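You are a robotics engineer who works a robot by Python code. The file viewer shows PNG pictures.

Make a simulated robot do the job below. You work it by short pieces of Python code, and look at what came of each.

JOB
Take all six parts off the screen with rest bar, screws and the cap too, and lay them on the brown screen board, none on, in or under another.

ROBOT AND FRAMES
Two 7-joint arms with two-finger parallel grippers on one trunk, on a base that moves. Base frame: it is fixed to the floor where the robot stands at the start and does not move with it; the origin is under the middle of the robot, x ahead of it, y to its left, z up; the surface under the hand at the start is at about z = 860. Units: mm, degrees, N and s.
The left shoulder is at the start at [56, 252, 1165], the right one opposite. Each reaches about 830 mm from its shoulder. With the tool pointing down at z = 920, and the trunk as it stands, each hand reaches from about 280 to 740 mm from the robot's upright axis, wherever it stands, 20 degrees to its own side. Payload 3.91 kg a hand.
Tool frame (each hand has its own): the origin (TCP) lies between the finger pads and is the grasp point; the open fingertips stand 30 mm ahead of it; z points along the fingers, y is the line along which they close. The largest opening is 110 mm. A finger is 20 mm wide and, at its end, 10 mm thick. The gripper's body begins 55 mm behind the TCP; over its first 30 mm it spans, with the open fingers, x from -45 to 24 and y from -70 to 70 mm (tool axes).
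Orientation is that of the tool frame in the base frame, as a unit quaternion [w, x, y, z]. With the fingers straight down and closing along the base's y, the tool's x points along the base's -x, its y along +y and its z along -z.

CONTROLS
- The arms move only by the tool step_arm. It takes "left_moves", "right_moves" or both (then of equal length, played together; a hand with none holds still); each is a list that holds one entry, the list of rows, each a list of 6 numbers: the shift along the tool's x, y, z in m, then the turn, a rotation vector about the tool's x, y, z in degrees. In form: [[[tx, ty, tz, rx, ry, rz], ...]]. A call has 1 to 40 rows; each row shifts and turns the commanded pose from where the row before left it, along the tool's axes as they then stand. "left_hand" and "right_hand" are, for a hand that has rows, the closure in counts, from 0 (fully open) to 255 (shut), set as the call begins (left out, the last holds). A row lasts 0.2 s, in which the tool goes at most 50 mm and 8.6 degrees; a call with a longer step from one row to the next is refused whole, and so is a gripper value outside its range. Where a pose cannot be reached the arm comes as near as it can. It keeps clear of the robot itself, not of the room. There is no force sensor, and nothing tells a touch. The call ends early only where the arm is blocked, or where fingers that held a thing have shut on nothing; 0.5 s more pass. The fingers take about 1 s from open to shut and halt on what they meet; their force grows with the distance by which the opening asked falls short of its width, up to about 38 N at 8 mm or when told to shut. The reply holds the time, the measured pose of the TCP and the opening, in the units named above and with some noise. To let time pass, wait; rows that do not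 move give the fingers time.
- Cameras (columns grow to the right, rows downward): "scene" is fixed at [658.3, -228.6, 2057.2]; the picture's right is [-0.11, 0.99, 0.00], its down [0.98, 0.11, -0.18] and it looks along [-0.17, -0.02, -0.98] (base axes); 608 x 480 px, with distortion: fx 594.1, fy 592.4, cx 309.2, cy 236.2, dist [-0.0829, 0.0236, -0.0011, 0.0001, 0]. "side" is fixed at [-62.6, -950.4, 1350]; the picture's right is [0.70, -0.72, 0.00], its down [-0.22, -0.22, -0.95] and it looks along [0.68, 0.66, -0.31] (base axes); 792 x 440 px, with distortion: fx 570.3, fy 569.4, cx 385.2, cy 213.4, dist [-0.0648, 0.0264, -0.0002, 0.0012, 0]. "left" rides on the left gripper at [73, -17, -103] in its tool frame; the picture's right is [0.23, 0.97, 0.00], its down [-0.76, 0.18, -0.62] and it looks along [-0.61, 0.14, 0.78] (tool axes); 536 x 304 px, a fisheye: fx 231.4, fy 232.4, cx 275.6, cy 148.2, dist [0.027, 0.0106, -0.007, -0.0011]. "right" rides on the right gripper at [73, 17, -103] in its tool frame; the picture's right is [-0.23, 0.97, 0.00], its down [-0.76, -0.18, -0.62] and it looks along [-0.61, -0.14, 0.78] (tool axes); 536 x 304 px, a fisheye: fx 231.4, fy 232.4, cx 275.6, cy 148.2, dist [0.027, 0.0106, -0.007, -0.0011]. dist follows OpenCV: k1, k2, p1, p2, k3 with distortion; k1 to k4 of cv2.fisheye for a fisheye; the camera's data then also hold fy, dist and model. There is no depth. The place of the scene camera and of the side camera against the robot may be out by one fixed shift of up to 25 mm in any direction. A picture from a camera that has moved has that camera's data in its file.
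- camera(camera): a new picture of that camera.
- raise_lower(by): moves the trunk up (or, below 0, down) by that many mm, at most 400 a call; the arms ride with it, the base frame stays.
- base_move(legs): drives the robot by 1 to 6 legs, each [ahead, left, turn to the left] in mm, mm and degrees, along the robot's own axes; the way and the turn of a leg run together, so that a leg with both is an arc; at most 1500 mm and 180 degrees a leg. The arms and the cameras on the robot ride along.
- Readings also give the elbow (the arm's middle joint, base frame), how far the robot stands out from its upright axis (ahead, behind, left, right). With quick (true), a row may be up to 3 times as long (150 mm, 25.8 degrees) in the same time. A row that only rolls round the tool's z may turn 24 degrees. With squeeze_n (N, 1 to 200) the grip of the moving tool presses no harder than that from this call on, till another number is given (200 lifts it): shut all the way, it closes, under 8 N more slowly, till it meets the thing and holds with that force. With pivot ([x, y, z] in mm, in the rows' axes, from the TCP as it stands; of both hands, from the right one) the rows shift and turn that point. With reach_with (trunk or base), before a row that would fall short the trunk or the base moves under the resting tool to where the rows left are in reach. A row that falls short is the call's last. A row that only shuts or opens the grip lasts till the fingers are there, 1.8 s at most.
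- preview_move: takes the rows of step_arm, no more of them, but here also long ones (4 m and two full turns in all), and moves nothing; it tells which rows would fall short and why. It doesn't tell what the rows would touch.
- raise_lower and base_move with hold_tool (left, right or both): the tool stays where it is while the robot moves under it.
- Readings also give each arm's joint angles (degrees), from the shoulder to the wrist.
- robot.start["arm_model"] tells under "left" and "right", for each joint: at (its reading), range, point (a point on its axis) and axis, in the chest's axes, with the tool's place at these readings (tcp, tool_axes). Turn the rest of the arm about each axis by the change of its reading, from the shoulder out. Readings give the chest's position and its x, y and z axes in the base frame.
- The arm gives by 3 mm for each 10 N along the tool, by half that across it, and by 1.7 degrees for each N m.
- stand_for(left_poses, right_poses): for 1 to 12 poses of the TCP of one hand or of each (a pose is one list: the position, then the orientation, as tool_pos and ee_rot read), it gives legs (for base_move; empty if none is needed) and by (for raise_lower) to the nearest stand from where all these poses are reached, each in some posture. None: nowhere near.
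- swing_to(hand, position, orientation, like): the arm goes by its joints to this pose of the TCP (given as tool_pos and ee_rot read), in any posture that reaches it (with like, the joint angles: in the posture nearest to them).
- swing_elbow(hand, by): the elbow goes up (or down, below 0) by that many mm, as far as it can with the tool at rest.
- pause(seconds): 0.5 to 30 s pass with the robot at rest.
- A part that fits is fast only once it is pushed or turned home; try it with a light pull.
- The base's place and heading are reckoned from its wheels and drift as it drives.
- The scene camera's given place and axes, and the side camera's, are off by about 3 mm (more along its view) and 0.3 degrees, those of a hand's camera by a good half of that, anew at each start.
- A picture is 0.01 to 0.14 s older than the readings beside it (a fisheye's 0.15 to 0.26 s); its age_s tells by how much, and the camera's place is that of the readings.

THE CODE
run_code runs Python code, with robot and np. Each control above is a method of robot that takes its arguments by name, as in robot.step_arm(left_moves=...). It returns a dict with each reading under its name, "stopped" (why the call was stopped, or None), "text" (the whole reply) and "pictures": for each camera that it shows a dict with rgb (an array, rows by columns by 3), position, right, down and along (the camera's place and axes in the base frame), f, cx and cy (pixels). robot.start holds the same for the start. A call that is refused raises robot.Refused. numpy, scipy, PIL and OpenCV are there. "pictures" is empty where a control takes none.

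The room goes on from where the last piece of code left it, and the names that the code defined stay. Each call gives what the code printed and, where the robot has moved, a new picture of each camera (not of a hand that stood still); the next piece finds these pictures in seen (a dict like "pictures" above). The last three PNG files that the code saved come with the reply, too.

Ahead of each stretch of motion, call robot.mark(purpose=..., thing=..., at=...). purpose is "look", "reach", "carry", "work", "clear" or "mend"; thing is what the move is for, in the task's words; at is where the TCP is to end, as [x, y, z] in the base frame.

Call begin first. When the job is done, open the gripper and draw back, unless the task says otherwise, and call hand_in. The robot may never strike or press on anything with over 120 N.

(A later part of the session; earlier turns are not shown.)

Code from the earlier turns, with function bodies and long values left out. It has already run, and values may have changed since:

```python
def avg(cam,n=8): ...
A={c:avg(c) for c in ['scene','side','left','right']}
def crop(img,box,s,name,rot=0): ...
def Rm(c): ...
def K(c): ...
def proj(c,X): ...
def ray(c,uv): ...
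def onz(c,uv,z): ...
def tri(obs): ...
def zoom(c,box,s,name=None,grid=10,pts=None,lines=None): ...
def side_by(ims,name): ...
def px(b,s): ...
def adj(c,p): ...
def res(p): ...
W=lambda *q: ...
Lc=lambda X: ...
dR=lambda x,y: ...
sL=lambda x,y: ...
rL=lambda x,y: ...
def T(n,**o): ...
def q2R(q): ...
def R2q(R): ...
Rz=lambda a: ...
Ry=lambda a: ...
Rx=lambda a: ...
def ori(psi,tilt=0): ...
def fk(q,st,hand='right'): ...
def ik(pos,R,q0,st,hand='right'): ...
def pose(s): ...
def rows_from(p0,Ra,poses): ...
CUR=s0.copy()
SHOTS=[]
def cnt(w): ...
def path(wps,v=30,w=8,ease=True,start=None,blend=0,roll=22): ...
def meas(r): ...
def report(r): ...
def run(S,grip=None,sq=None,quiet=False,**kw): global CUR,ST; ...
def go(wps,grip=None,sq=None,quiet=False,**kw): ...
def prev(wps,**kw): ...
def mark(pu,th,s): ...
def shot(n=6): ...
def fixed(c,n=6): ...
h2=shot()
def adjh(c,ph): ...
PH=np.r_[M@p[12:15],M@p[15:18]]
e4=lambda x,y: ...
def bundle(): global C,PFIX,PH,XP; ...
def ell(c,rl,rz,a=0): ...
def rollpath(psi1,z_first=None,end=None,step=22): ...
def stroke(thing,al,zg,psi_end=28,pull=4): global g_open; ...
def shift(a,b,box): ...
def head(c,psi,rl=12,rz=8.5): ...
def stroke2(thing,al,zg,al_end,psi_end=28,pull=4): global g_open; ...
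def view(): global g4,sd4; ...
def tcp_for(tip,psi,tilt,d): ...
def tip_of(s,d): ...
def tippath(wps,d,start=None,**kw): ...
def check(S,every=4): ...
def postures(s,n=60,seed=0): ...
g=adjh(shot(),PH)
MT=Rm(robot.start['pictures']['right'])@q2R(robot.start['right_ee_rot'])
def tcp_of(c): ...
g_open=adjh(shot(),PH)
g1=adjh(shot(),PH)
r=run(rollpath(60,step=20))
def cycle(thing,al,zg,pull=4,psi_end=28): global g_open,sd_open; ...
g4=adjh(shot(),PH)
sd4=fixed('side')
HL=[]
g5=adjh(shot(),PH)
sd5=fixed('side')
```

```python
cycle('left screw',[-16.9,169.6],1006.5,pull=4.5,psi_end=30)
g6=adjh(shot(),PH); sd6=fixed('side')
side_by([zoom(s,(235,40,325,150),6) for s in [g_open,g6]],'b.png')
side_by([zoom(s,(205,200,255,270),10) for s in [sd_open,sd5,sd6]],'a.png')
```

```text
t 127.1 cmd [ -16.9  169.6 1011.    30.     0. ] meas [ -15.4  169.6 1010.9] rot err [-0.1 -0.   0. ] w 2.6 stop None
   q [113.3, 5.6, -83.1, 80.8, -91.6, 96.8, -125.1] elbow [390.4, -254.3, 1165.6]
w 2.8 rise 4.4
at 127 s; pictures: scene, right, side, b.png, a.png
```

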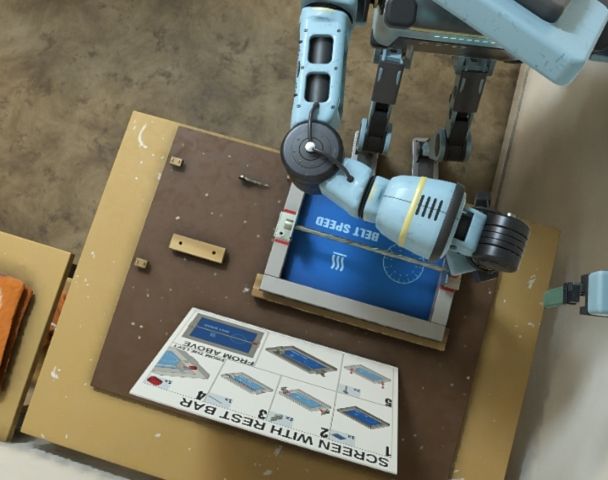

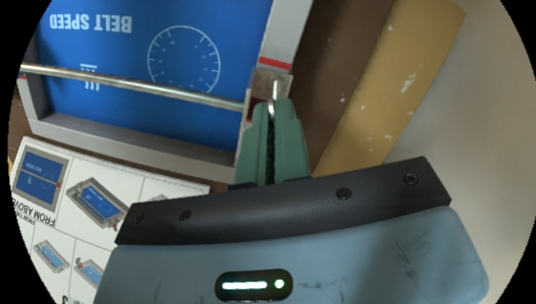

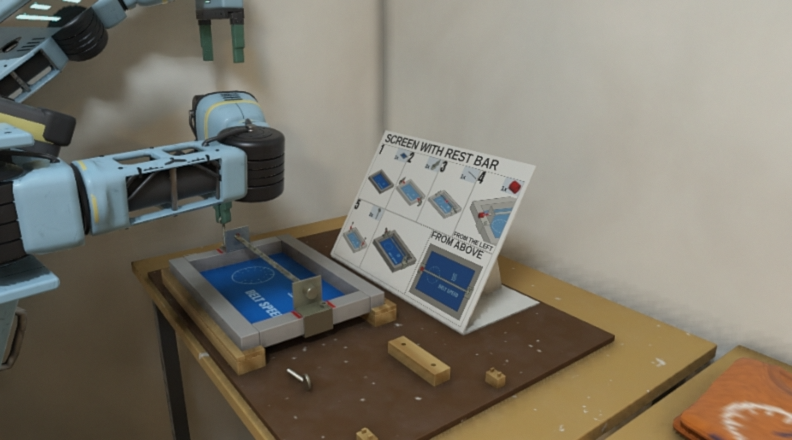

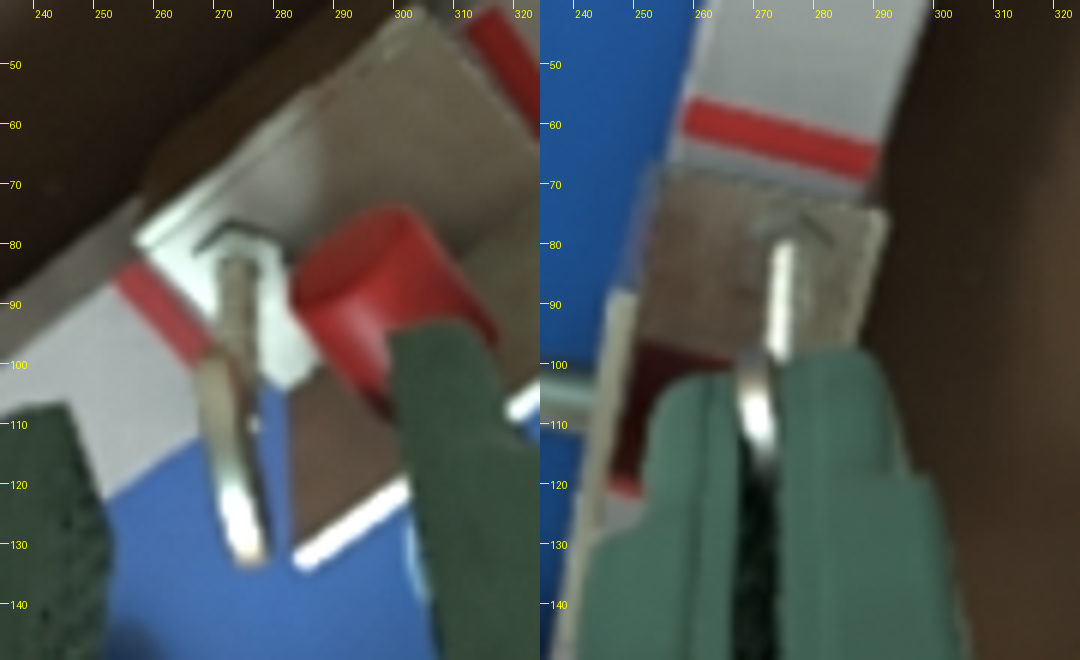

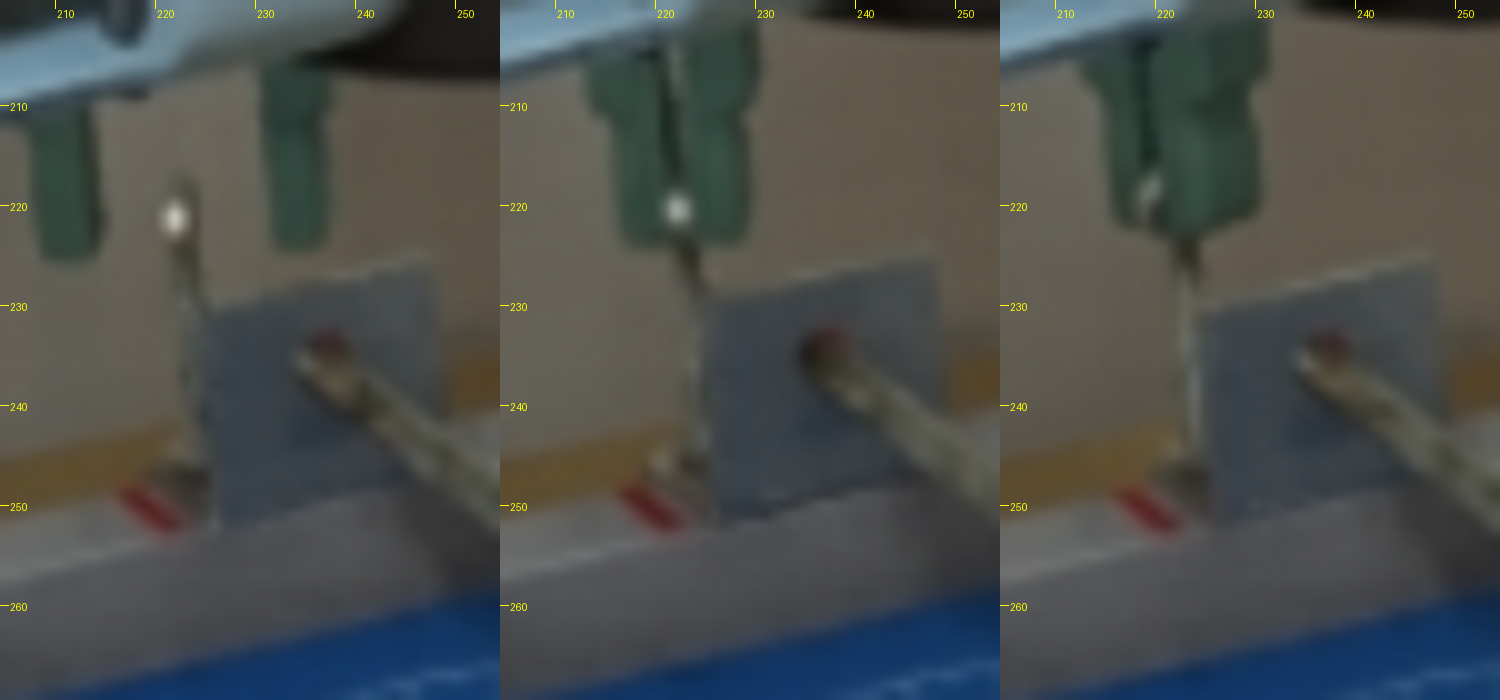

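```python
S=[np.array([-16.9,169.6,z,30,0]) for z in (1015,1022,1031)]
S+=tippath([[-18,176,962,30,0],[-30,222,955,24,-14],[-50,230,903,11,-52],[-52,230,886,10,-57]],80,start=S[-1],blend=1.2,v=18,w=7)
S+=[tcp_for([-52,230,z],10,-57,80) for z in (880,875.5,872)]
check(S,3)
P_,R_=pose(S[-1]); print('cam',Lc(P_+R_@[80,18,-111]),'body',[Lc(P_+R_@[24,y,-55]) for y in(-70,70)])
```

```text
18 rows; max 19.14053325561708 6.406357458924626
[ -16.9  169.6 1015.    30.     0. ] q [ 113.6    5.8  -82.8   81.3  -91.3   97.  -124.8] 0.0 elb [ -72.2 -131.9 1168.1] wr [ -16.8  169.6 1205. ]
[ -17.9  173.9 1037.5   29.9   -0.2] q [ 115.6    4.8  -81.5   80.1  -89.9   98.7 -124.7] 0.0 elb [ -73.4 -126.5 1180.4] wr [ -18.3  173.5 1227.5]
[ -45.9  207.3 1031.6   24.4  -13.4] q [ 116.3    3.3  -84.2   90.9 -100.2   91.9 -107.6] 0.0 elb [ -75.2 -117.7 1183.5] wr [ -86.   189.  1216.5]
[ -78.1  212.7 1000.3   18.2  -31. ] q [ 117.9    2.1  -94.   106.  -118.    88.6  -83. ] 0.0 elb [ -76.9 -110.8 1187.4] wr [-171.1  182.1 1163.1]
[-107.3  216.5  957.9   12.1  -49. ] q [ 120.3   -7.7 -109.1  111.5 -134.1   94.2  -57.4] 0.0 elb [ -94.2  -57.9 1193.1] wr [-247.4  186.2 1082.6]
[-118.1  218.3  923.6   10.   -57. ] q [ 119.1  -15.1 -118.2  109.3 -139.6   98.1  -46.7] 0.0 elb [-111.2  -21.1 1180.9] wr [-275.   190.6 1027.1]
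[-118.1  218.3  915.6   10.   -57. ] q [ 118.4  -15.5 -119.2  108.6 -140.2   97.7  -46.1] 0.0 elb [-112.1  -19.1 1176.5] wr [-275.   190.6 1019.1]
every row is in reach
cam [-255.8  212.3  908.9] body [array([-164.2,  139.1,  925.4]), array([-188.5,  277. ,  925.4])]
at 127 s; pictures: scene, side
```

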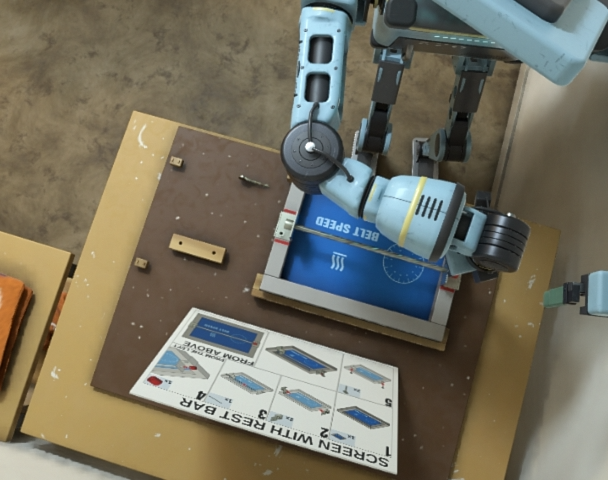

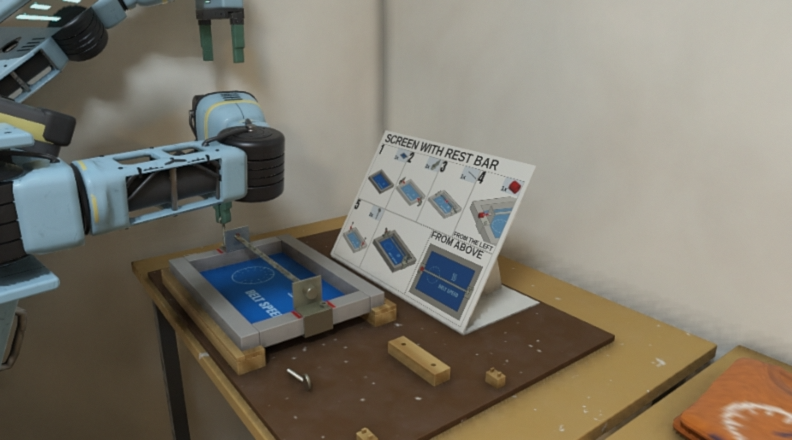

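```python
S=[np.array([-16.9,169.6,z,30,0]) for z in (1015,1022,1031)]
S+=tippath([[-18,176,962,30,0],[-30,222,955,22,-14],[-50,232,903,8,-52],[-52,232,886,6,-58]],80,start=S[-1],blend=1.2,v=18,w=7)
S+=[tcp_for([-52,232,z],6,-58,80) for z in (880,875.5,872.5)]
pv=robot.preview_move(right_moves=[rows_from(*pose(CUR),[pose(s) for s in S])])['text']; print(pv); assert 'every row' in pv
mark('carry','left screw',S[-1])
r=run(S)
g4=adjh(shot(),PH)
zoom(g4,(150,0,400,200),5,'a.png')
```

```text
every row is in reach
t 131.0 cmd [-119.5  224.9  914.9    6.   -58. ] meas [-118.7  225.8  917.8] rot err [ 0.3 -0.4  0.1] w 2.6 stop None
   q [113.0, -15.8, -116.0, 104.9, -143.2, 104.0, -48.9] elbow [366.0, -133.3, 1147.2]
at 131 s; pictures: scene, right, side, a.png
```

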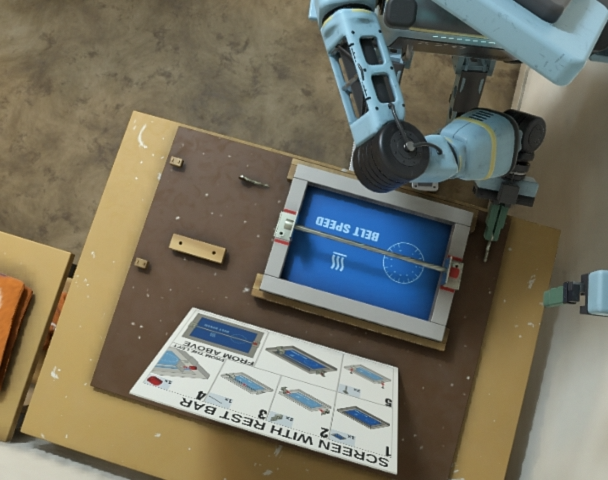

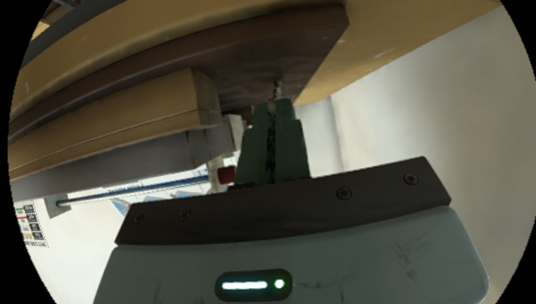

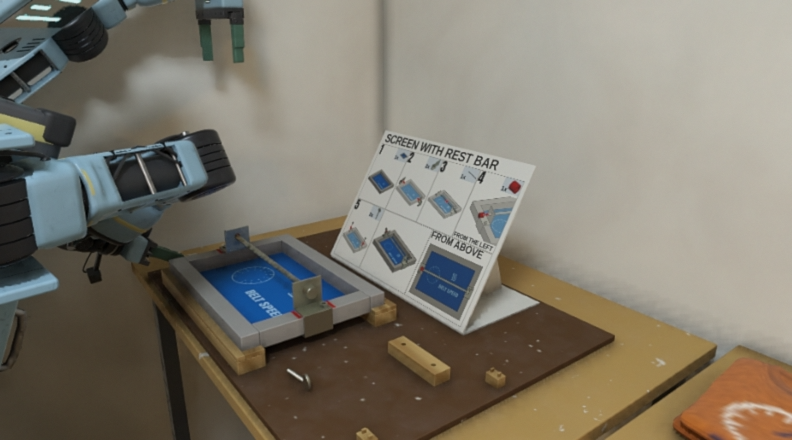

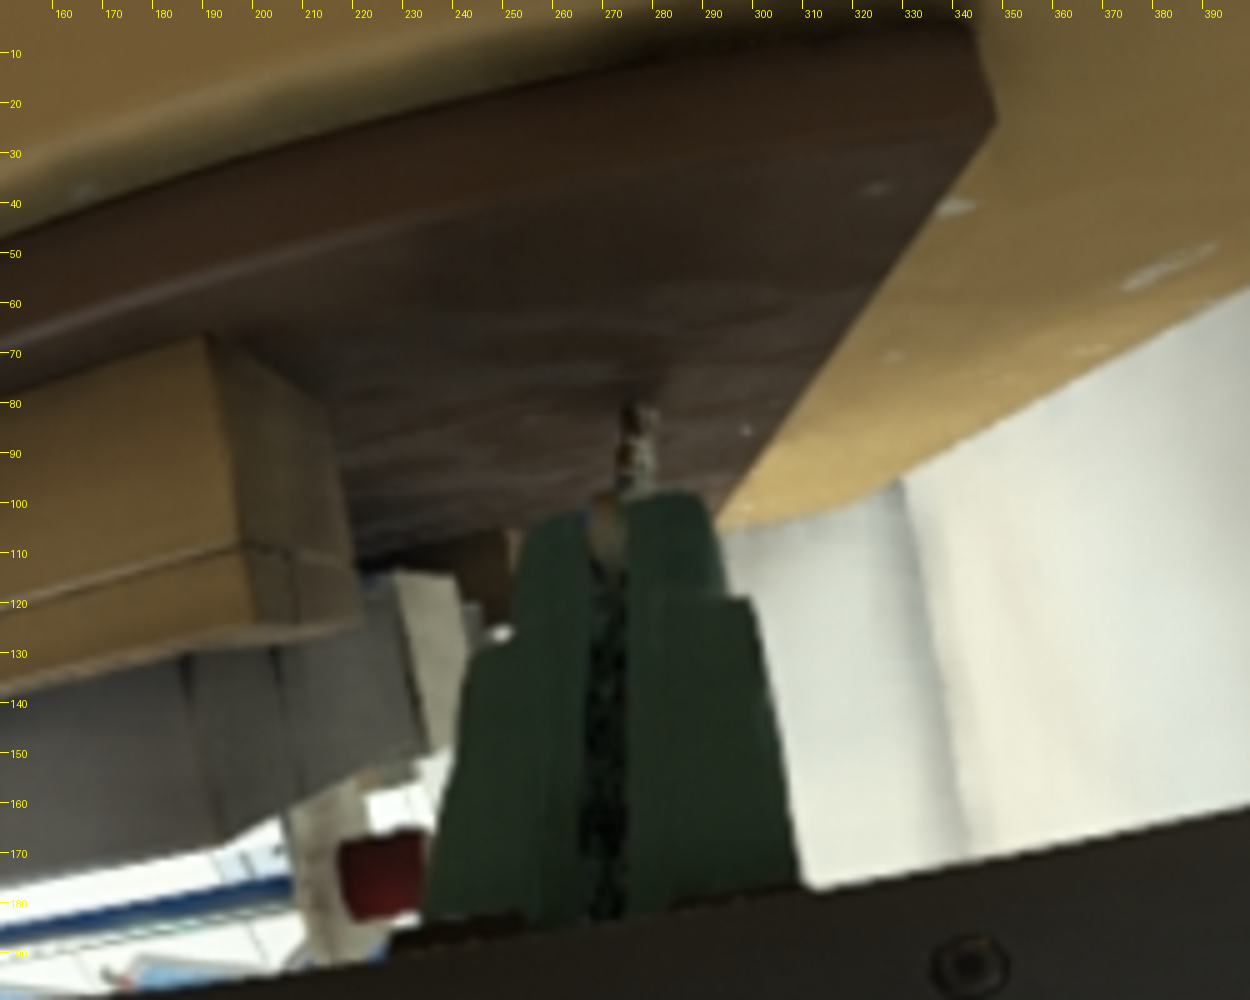

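```python
mark('clear','left screw',CUR)
r=run([CUR.copy()],grip=cnt(36))
gC=adjh(shot(10),PH); scC=fixed('scene',10); sdC=fixed('side',10)
def bright(c,gm=.6):
    d=dict(c); d['rgb']=(255*(c['rgb']/255.)**gm).astype(np.uint8); return d
zoom(bright(gC),(170,60,330,210),8,'a.png')
zoom(bright(scC),(430,215,520,305),12,'b.png')
```

```text
t 131.8 cmd [-119.5  224.9  914.9    6.   -58. ] meas [-117.5  225.9  915.2] rot err [ 0.1 -0.2 -0.1] w 35.7 stop None
   q [112.9, -15.7, -115.9, 104.8, -142.9, 103.8, -49.1] elbow [368.1, -138.1, 1146.2]
at 132 s; pictures: scene, right, side, a.png, b.png
```

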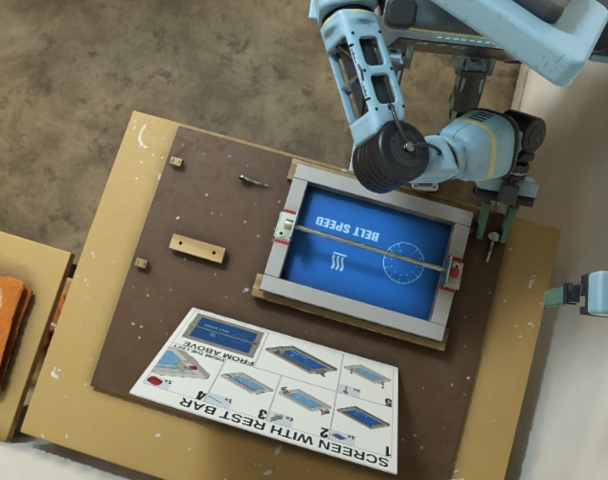

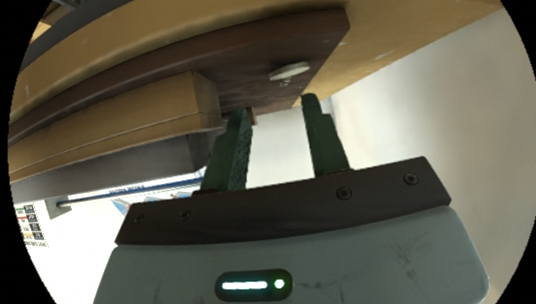

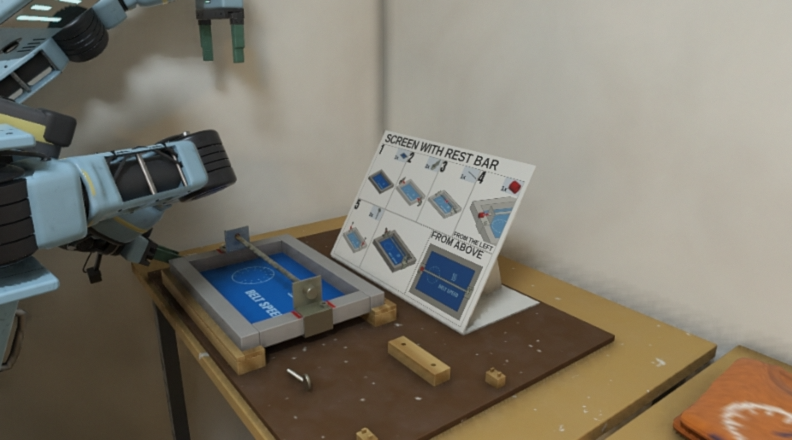

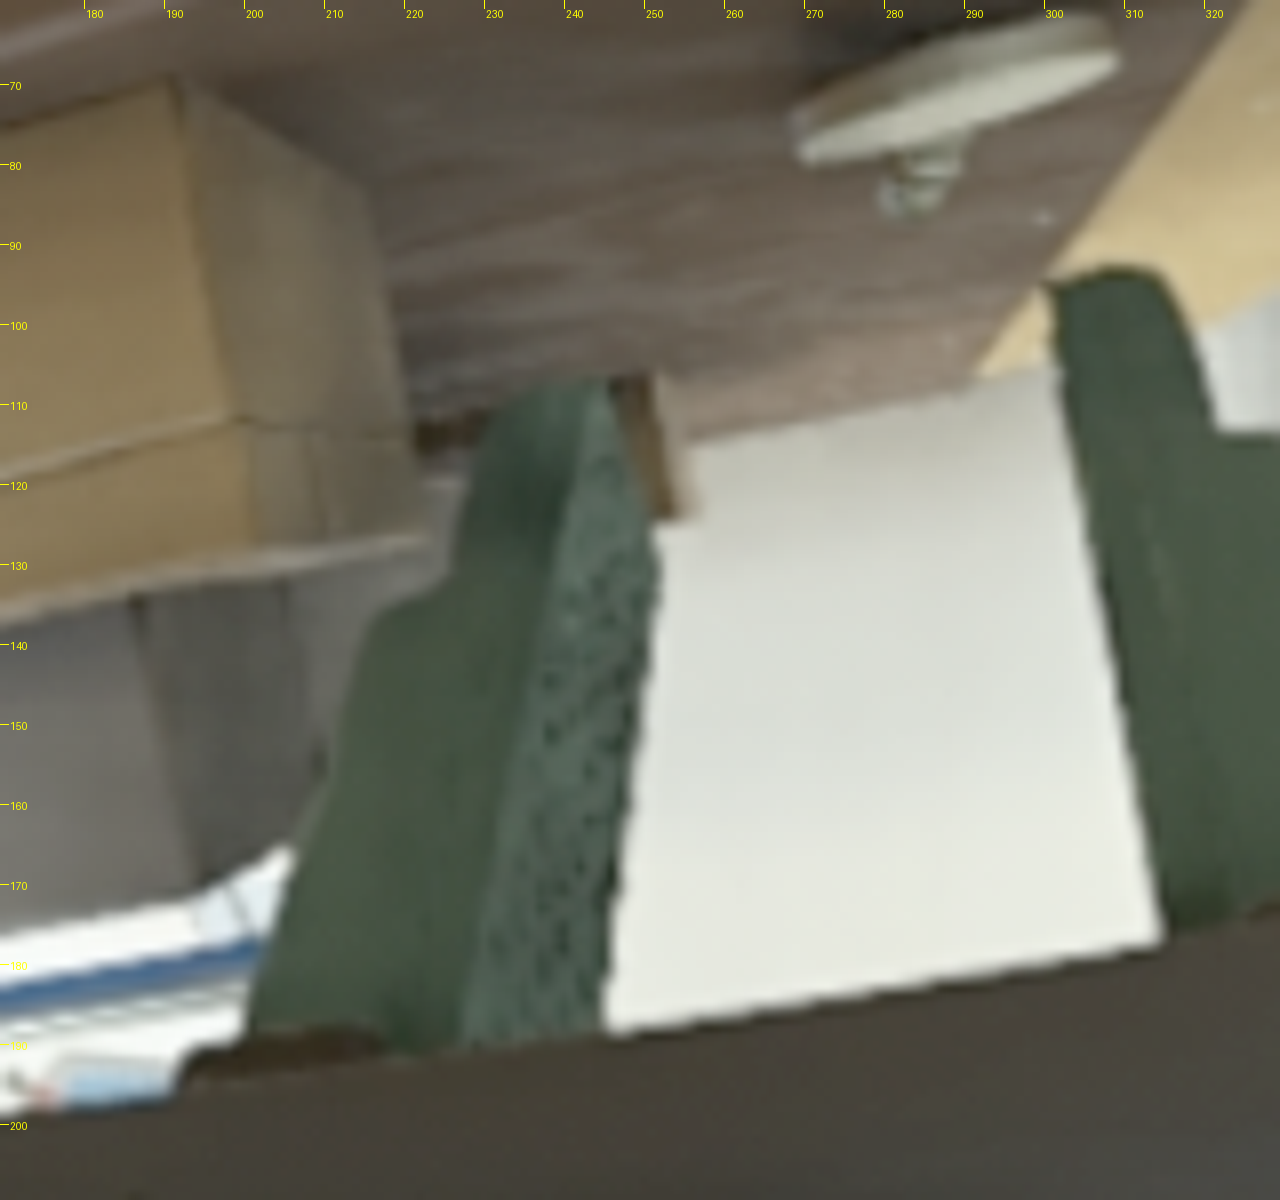

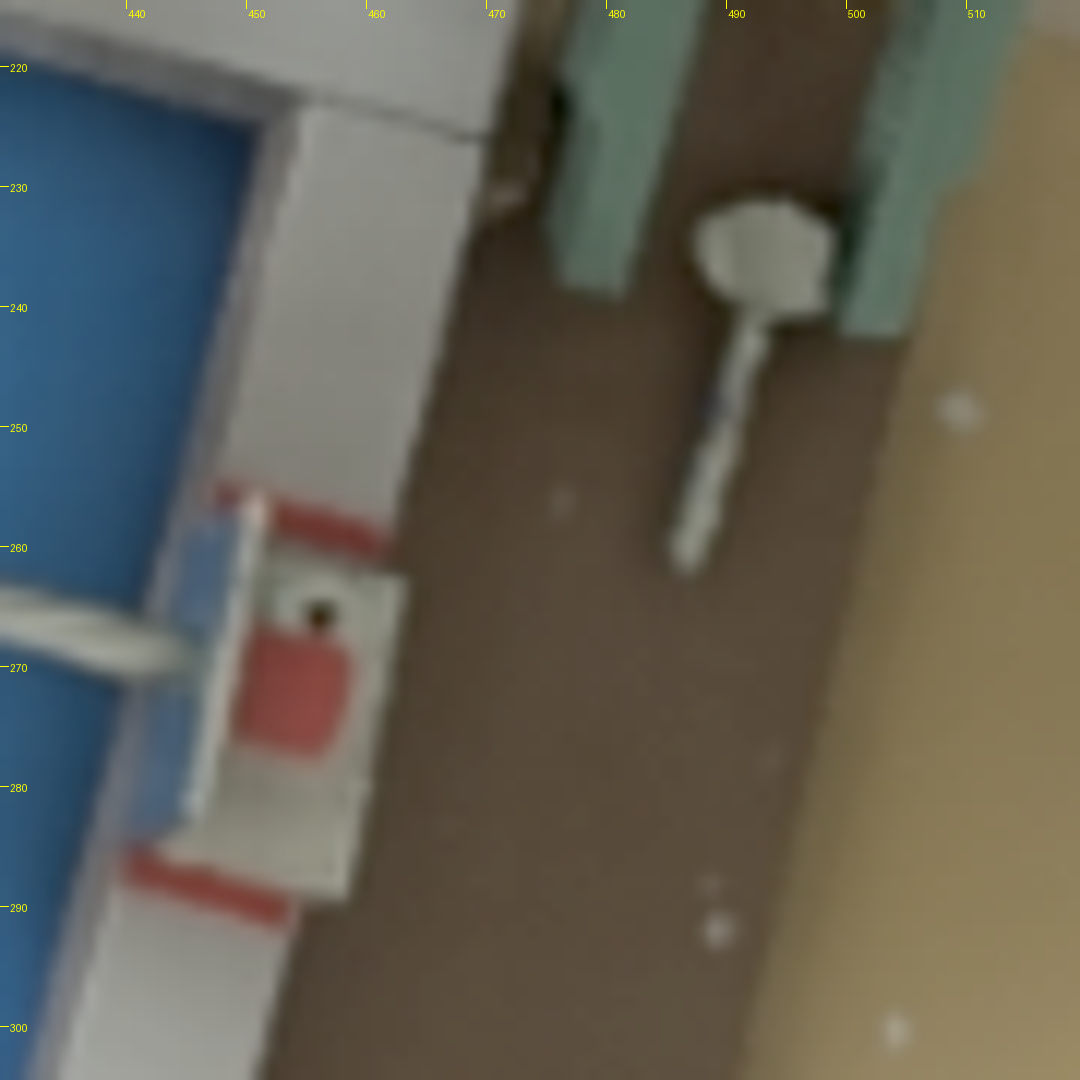

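```python
X,e=tri([(g4,(226,174.7)),(scC,(453.7,272.2))]); print(Lc(X),e)
gLow=g4
def cyl(a,z,l0,l1,r):
    t=np.linspace(0,2*np.pi,25); return [[W(a+r*np.cos(x),l,z+r*np.sin(x)) for x in t] for l in (l0,l1)]
S=path([[-116,225,965,0,-52],[-50,195,1025,-50,-20],[0.5,163,1022,-90,0]],v=22,w=8,blend=1.5)
pv=robot.preview_move(right_moves=[rows_from(*pose(CUR),[pose(s) for s in S])])['text']; print(pv); assert 'every row' in pv
mark('reach','cap',[0.5,163,978])
r=run(S)
g=adjh(shot(),PH); print(tcp_of(SHOTS[-1]))
c=Lc(X); Ls=cyl(c[0],c[2],c[1]-9,c[1]+9,8.5)
side_by([zoom(bright(g),(225,45,325,135),9,lines=Ls),zoom(bright(gLow),(190,140,250,200),10,lines=Ls)],'a.png')
```

```text
[  1.2 162.8 953.9] [array([ 1.3, -0.1]), array([-0.7, -0.4])]
every row is in reach
t 135.7 cmd [   0.5  163.  1022.   -90.     0. ] meas [   0.3  162.4 1022.4] rot err [-0.1 -0.2 -0.2] w 35.7 stop None
   q [119.1, 6.5, -89.6, 78.2, -85.1, 92.1, -8.3] elbow [385.8, -260.2, 1198.2]
[   0.2  161.9 1023. ]
at 136 s; pictures: scene, right, side, a.png
```

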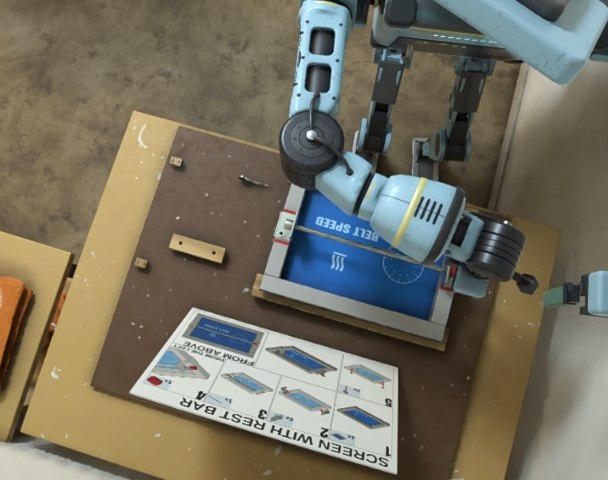

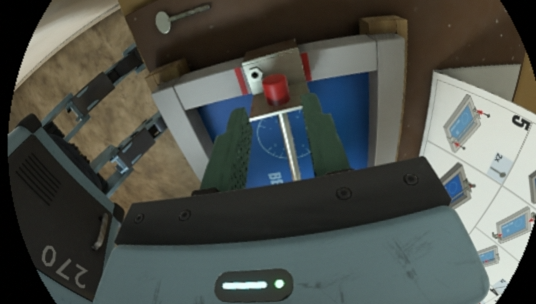

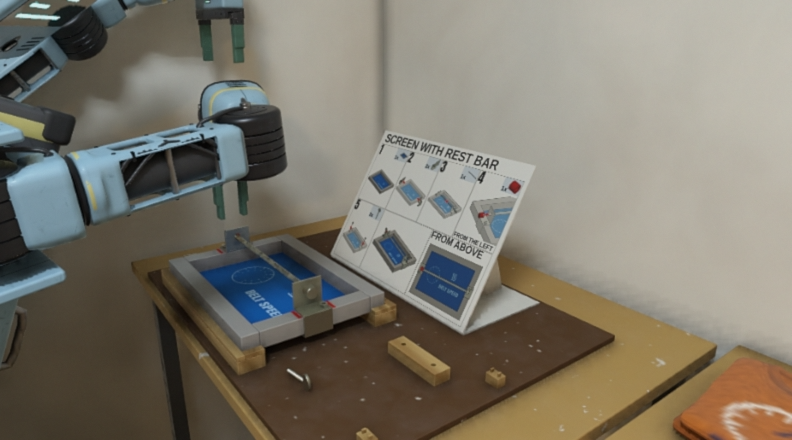

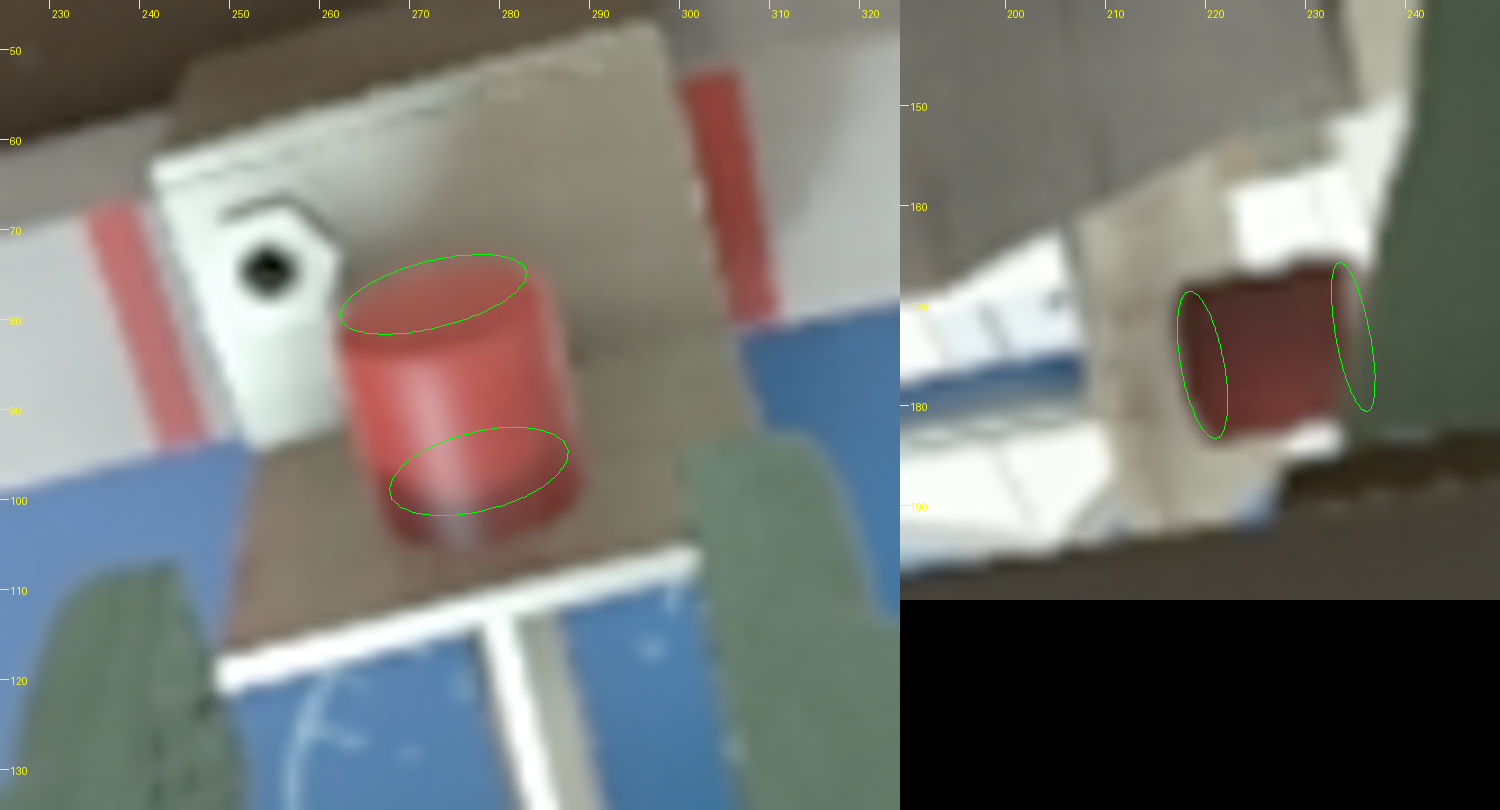

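```python
print(Lc(onz(g,(248.7,117.8),971)),Lc(onz(g,(301.7,105),971)),Lc(onz(g,(273.5,78.2),954)))
gCap=g
side_by([zoom(avg('side',16),(465,170,530,245),12),zoom(A['scene'],(140,345,220,395),10).rotate(180)],'a.png')
zoom(g,(430,80,500,160),12,'b.png')
```

```text
[-23.7 149.3 971. ] [ 19.3 150.9 971. ] [  1.7 170.7 954. ]
at 136 s; pictures: a.png, b.png
```

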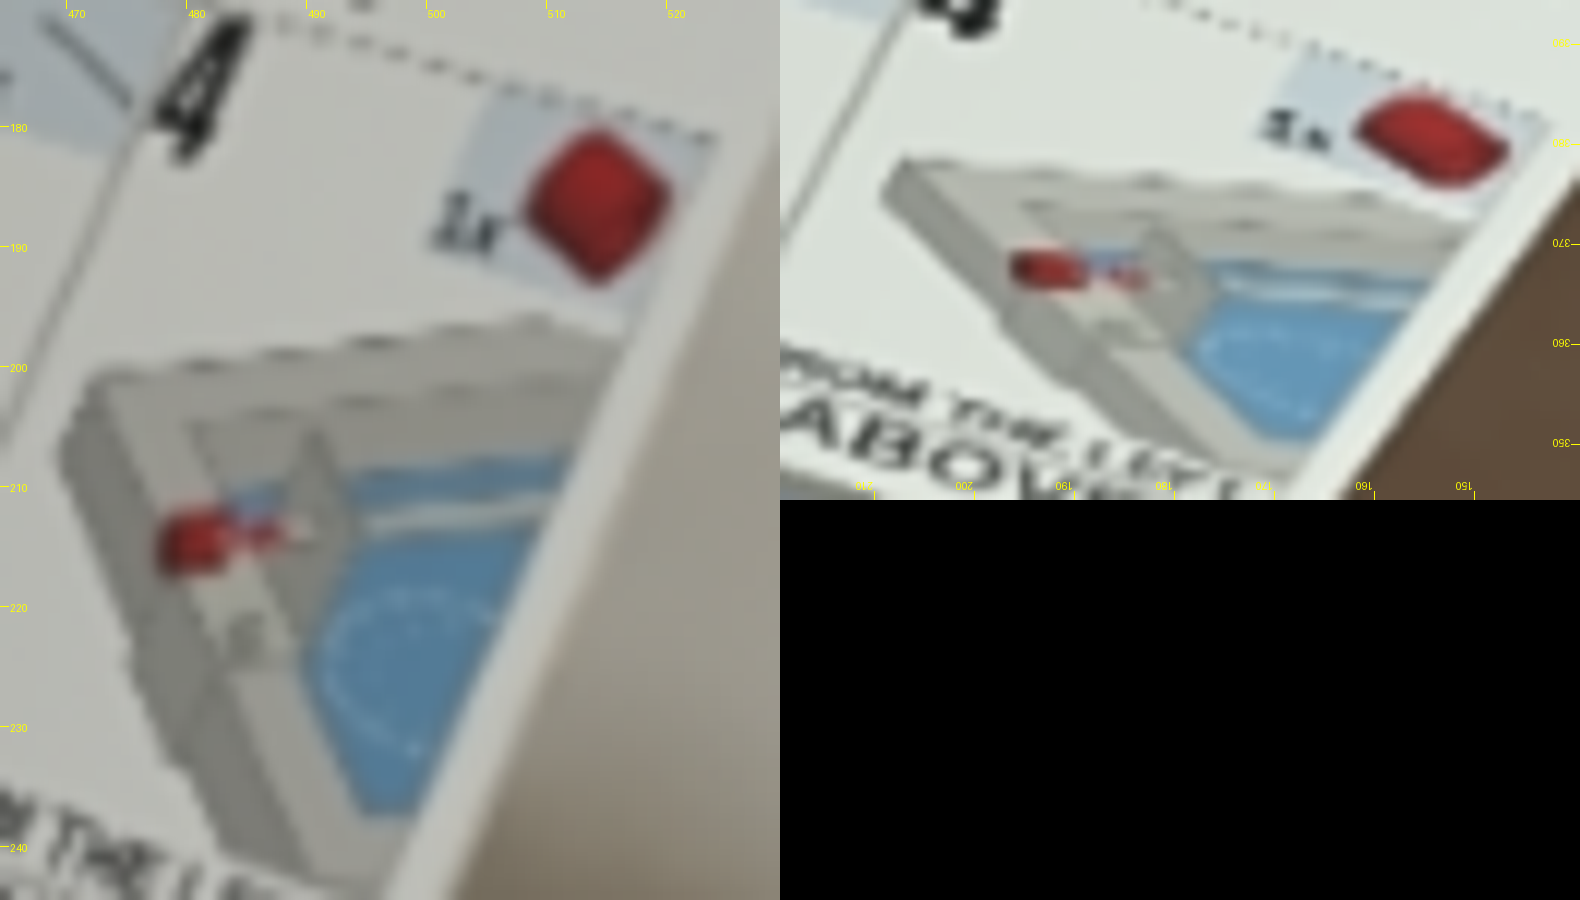

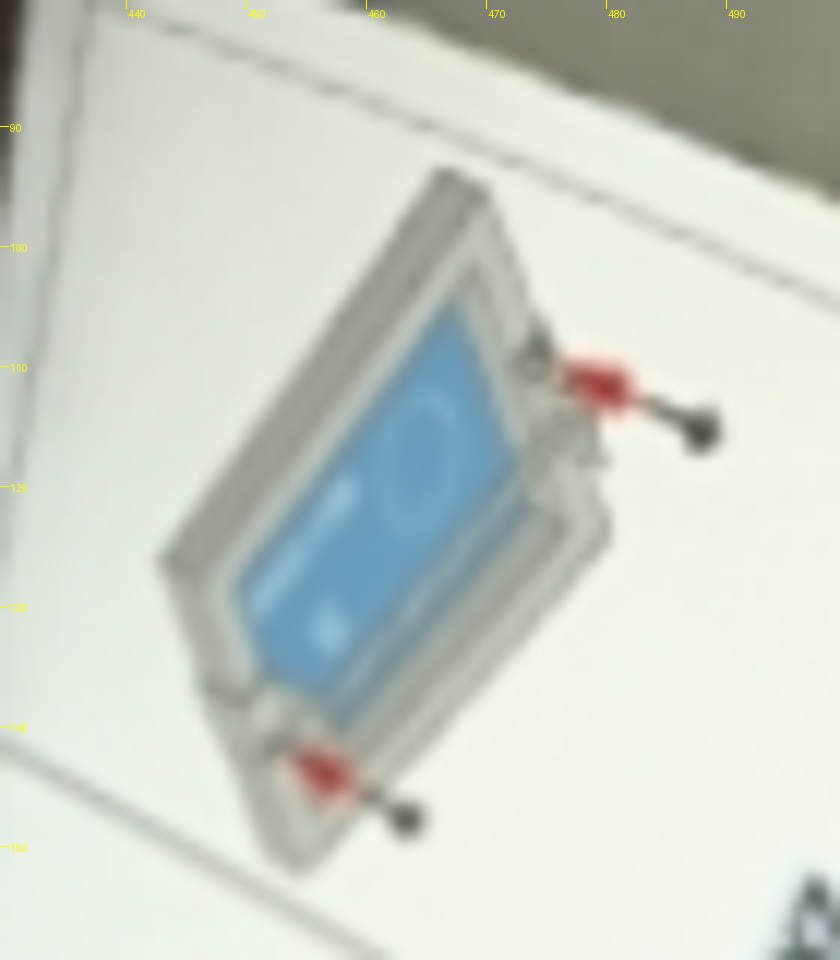

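```python
r=go([[1.4,163.8,1003,-90,0],[1.4,163.8,977,-90,0]],v=15)
g_open=adjh(shot(3),PH)
r=run([CUR.copy()],grip=255); assert 12<r['right_gripper_width']<20
g1=adjh(shot(3),PH); sd1=fixed('side')
mark('work','cap',[1.4,195,977])
r=go([[1.4,171.8,977,-90,0]],v=2,ease=False)
g2=adjh(shot(),PH); sd2=fixed('side')
side_by([zoom(bright(s),(230,60,320,160),6) for s in (g_open,g1,g2)],'a.png')
side_by([zoom(s,(200,190,350,350),5) for s in (sd1,sd2)],'b.png')
```

```text
t 137.2 cmd [  1.4 163.8 977.  -90.    0. ] meas [  3.5 164.1 978.2] rot err [-0.1 -0.2 -0.1] w 35.7 stop None
   q [115.2, 6.3, -92.1, 78.1, -88.3, 88.5, -8.5] elbow [391.7, -257.8, 1174.1]
t 137.7 cmd [  1.4 163.8 977.  -90.    0. ] meas [  3.5 164.1 978. ] rot err [-0.1 -0.2 -0.1] w 18.5 stop None
   q [115.2, 6.3, -92.1, 78.1, -88.3, 88.5, -8.5] elbow [391.7, -257.8, 1174.1]
t 139.0 cmd [  1.4 171.8 977.  -90.    0. ] meas [  1.8 172.1 976.9] rot err [ 0.1 -0.2 -0.1] w 18.5 stop None
   q [115.1, 5.0, -92.0, 76.6, -88.2, 88.5, -8.6] elbow [388.2, -250.0, 1174.5]
at 139 s; pictures: scene, right, side, a.png, b.png
```

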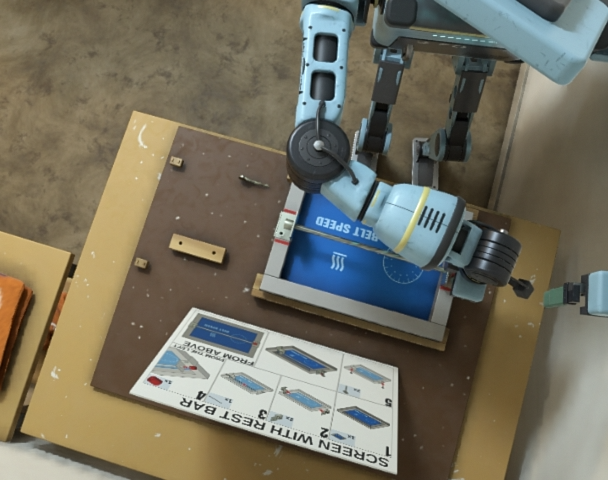

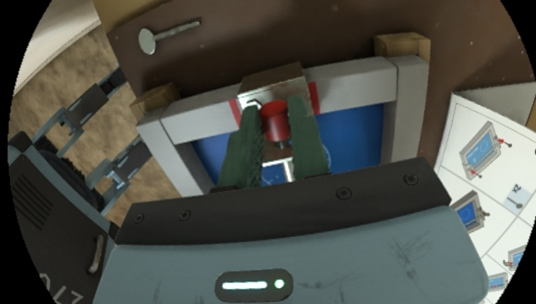

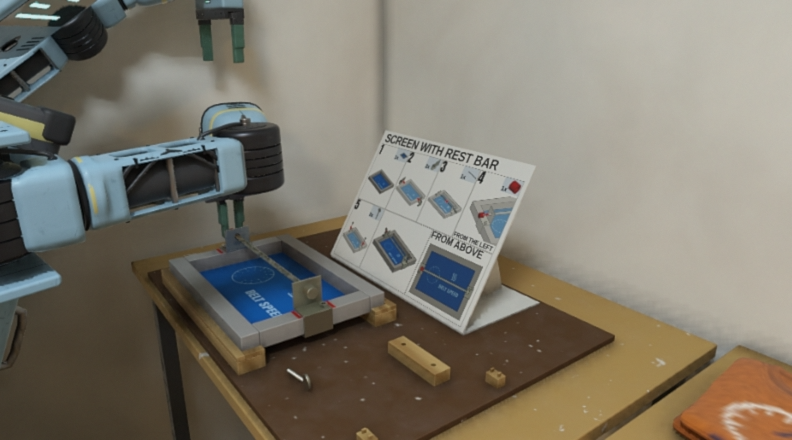

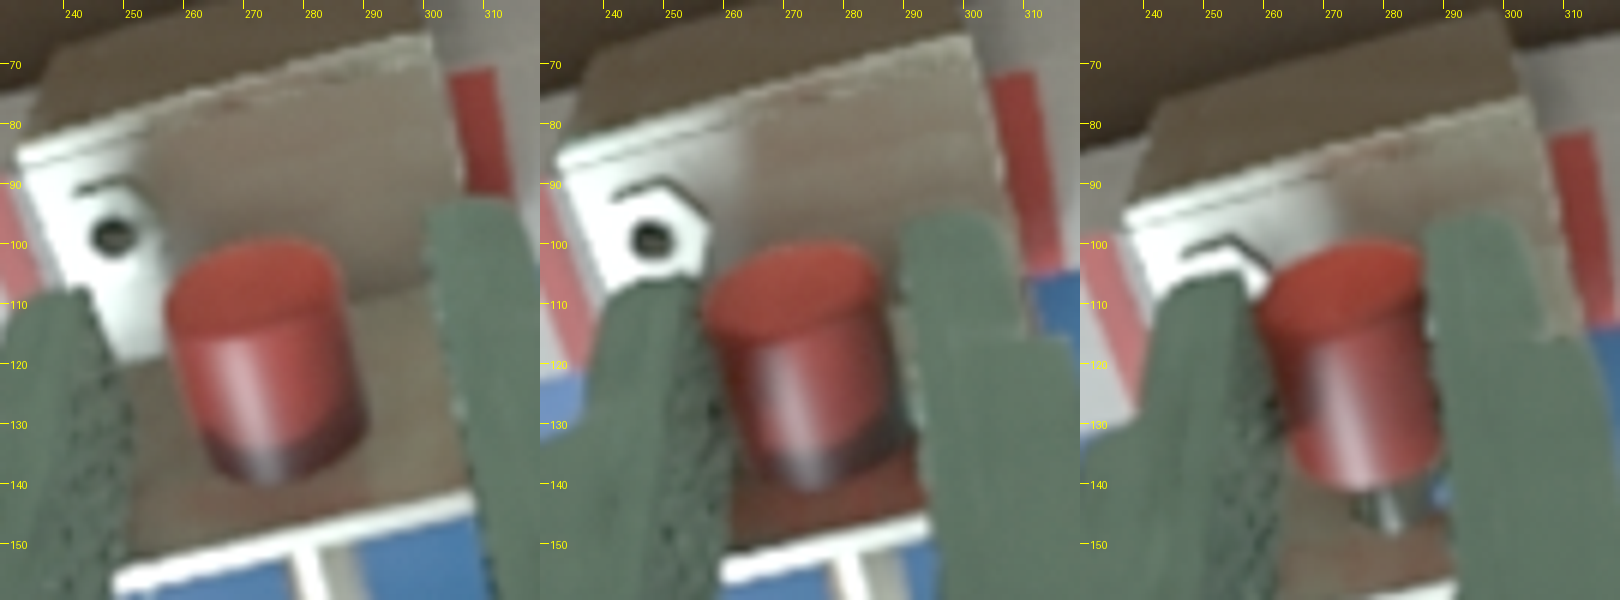

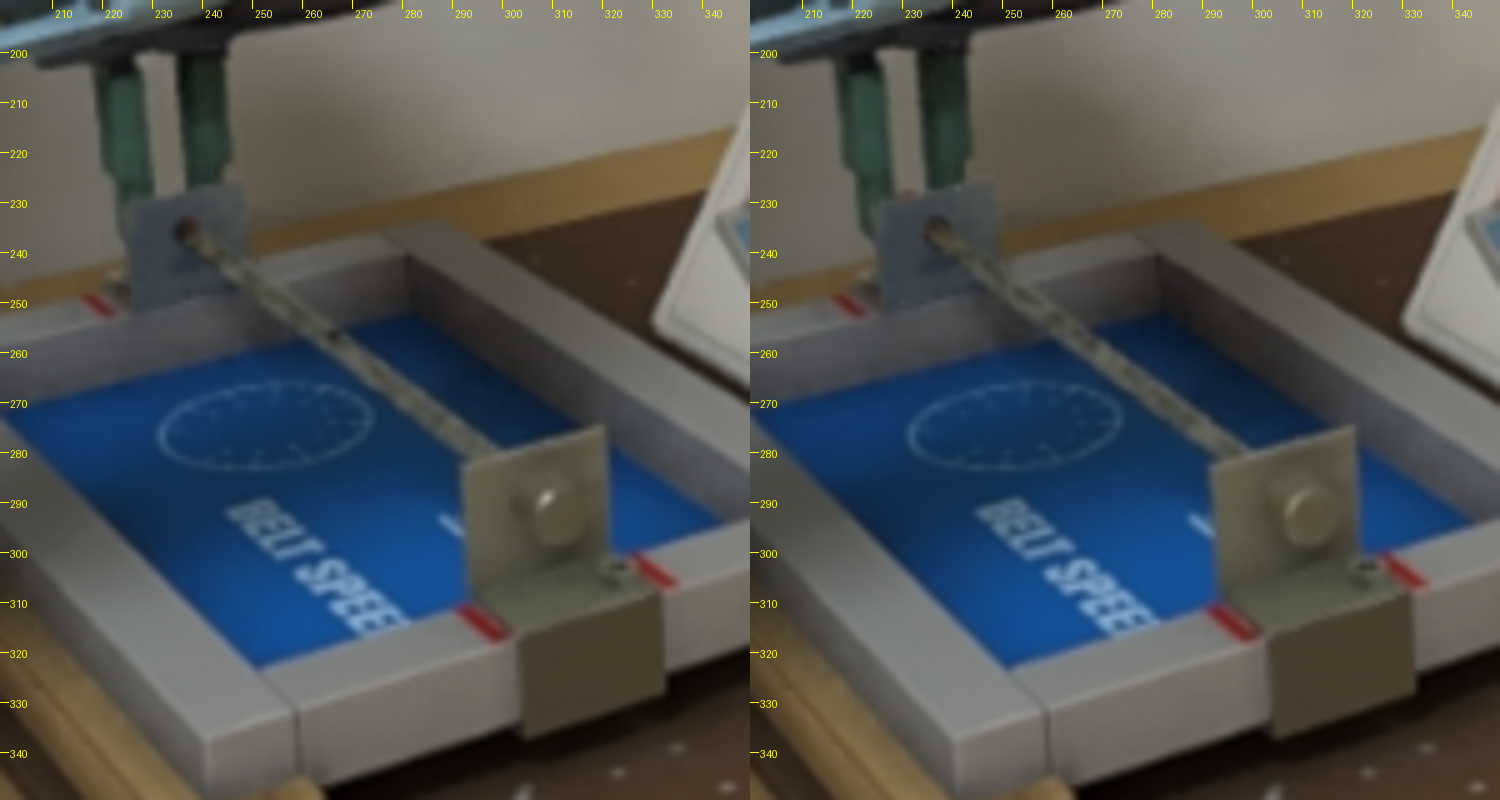

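```python
S=[np.array([1.4,l,977,-90,0]) for l in (175,181,189)]
S+=path([[3,200,977,-90,0],[45,222,965,-90,0],[78,226,930,-90,0],[80,226,912,-90,0]],start=S[-1],v=18,blend=1)
S+=[np.array([80,226,z,-90,0]) for z in (907.5,904.3)]
pv=robot.preview_move(right_moves=[rows_from(*pose(CUR),[pose(s) for s in S])])['text']; print(pv); assert 'every row' in pv
mark('carry','cap',S[-1])
r=run(S)
g2=adjh(shot(),PH); print(tcp_of(SHOTS[-1]))
zoom(bright(g2),(200,50,350,180),7,'a.png')
```

```text
right hand would fall short: row 12, 14 (row 12: the arm would meet the robot's body; short by 7.0 mm and 0.0 degrees; the last pose is in reach with the trunk moved by -50.0 mm; with reach_with the robot looks for a place from which the rows are in reach)
Traceback (most recent call last):
  File "code41", line 5, in <module>
    pv=robot.preview_move(right_moves=[rows_from(*pose(CUR),[pose(s) for s in S])])['text']; print(pv); assert 'every row' in pv
                                                                                                               ^^^^^^^^^^^^^^^^^
AssertionError
at 139 s; pictures: scene, side
```

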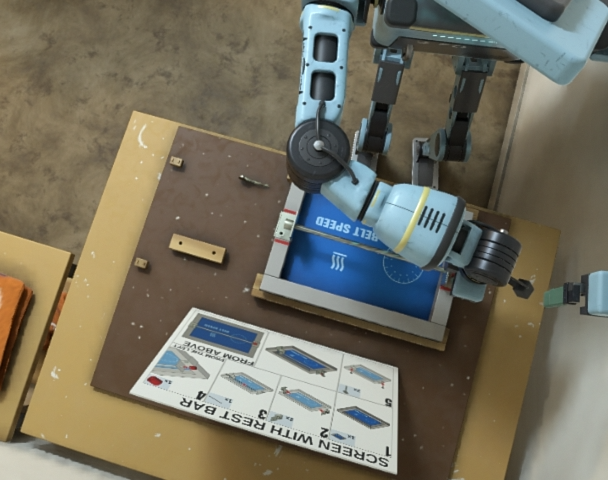

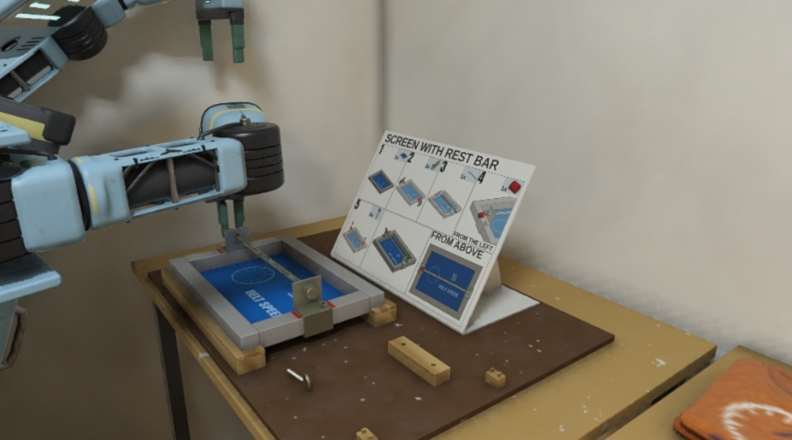

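```python
def capS(a,l):
    S=[np.array([1.4,x,977,-90,0]) for x in (175,181,189)]
    S+=path([[3,200,977,-90,0],[a*.6,l,966,-90,0],[a-2,l,932,-90,0],[a,l,912,-90,0]],start=S[-1],v=18,blend=1)
    return S+[np.array([a,l,z,-90,0]) for z in (907.5,904.3)]
def pvw(S): return robot.preview_move(right_moves=[rows_from(*pose(CUR),[pose(s) for s in S])])['text']
for a,l in ((80,214),(70,214),(65,212),(60,210)): print(a,l,pvw(capS(a,l)))
```

```text
80 214 every row is in reach
70 214 every row is in reach
65 212 every row is in reach
60 210 every row is in reach
at 139 s; pictures: scene, side
```

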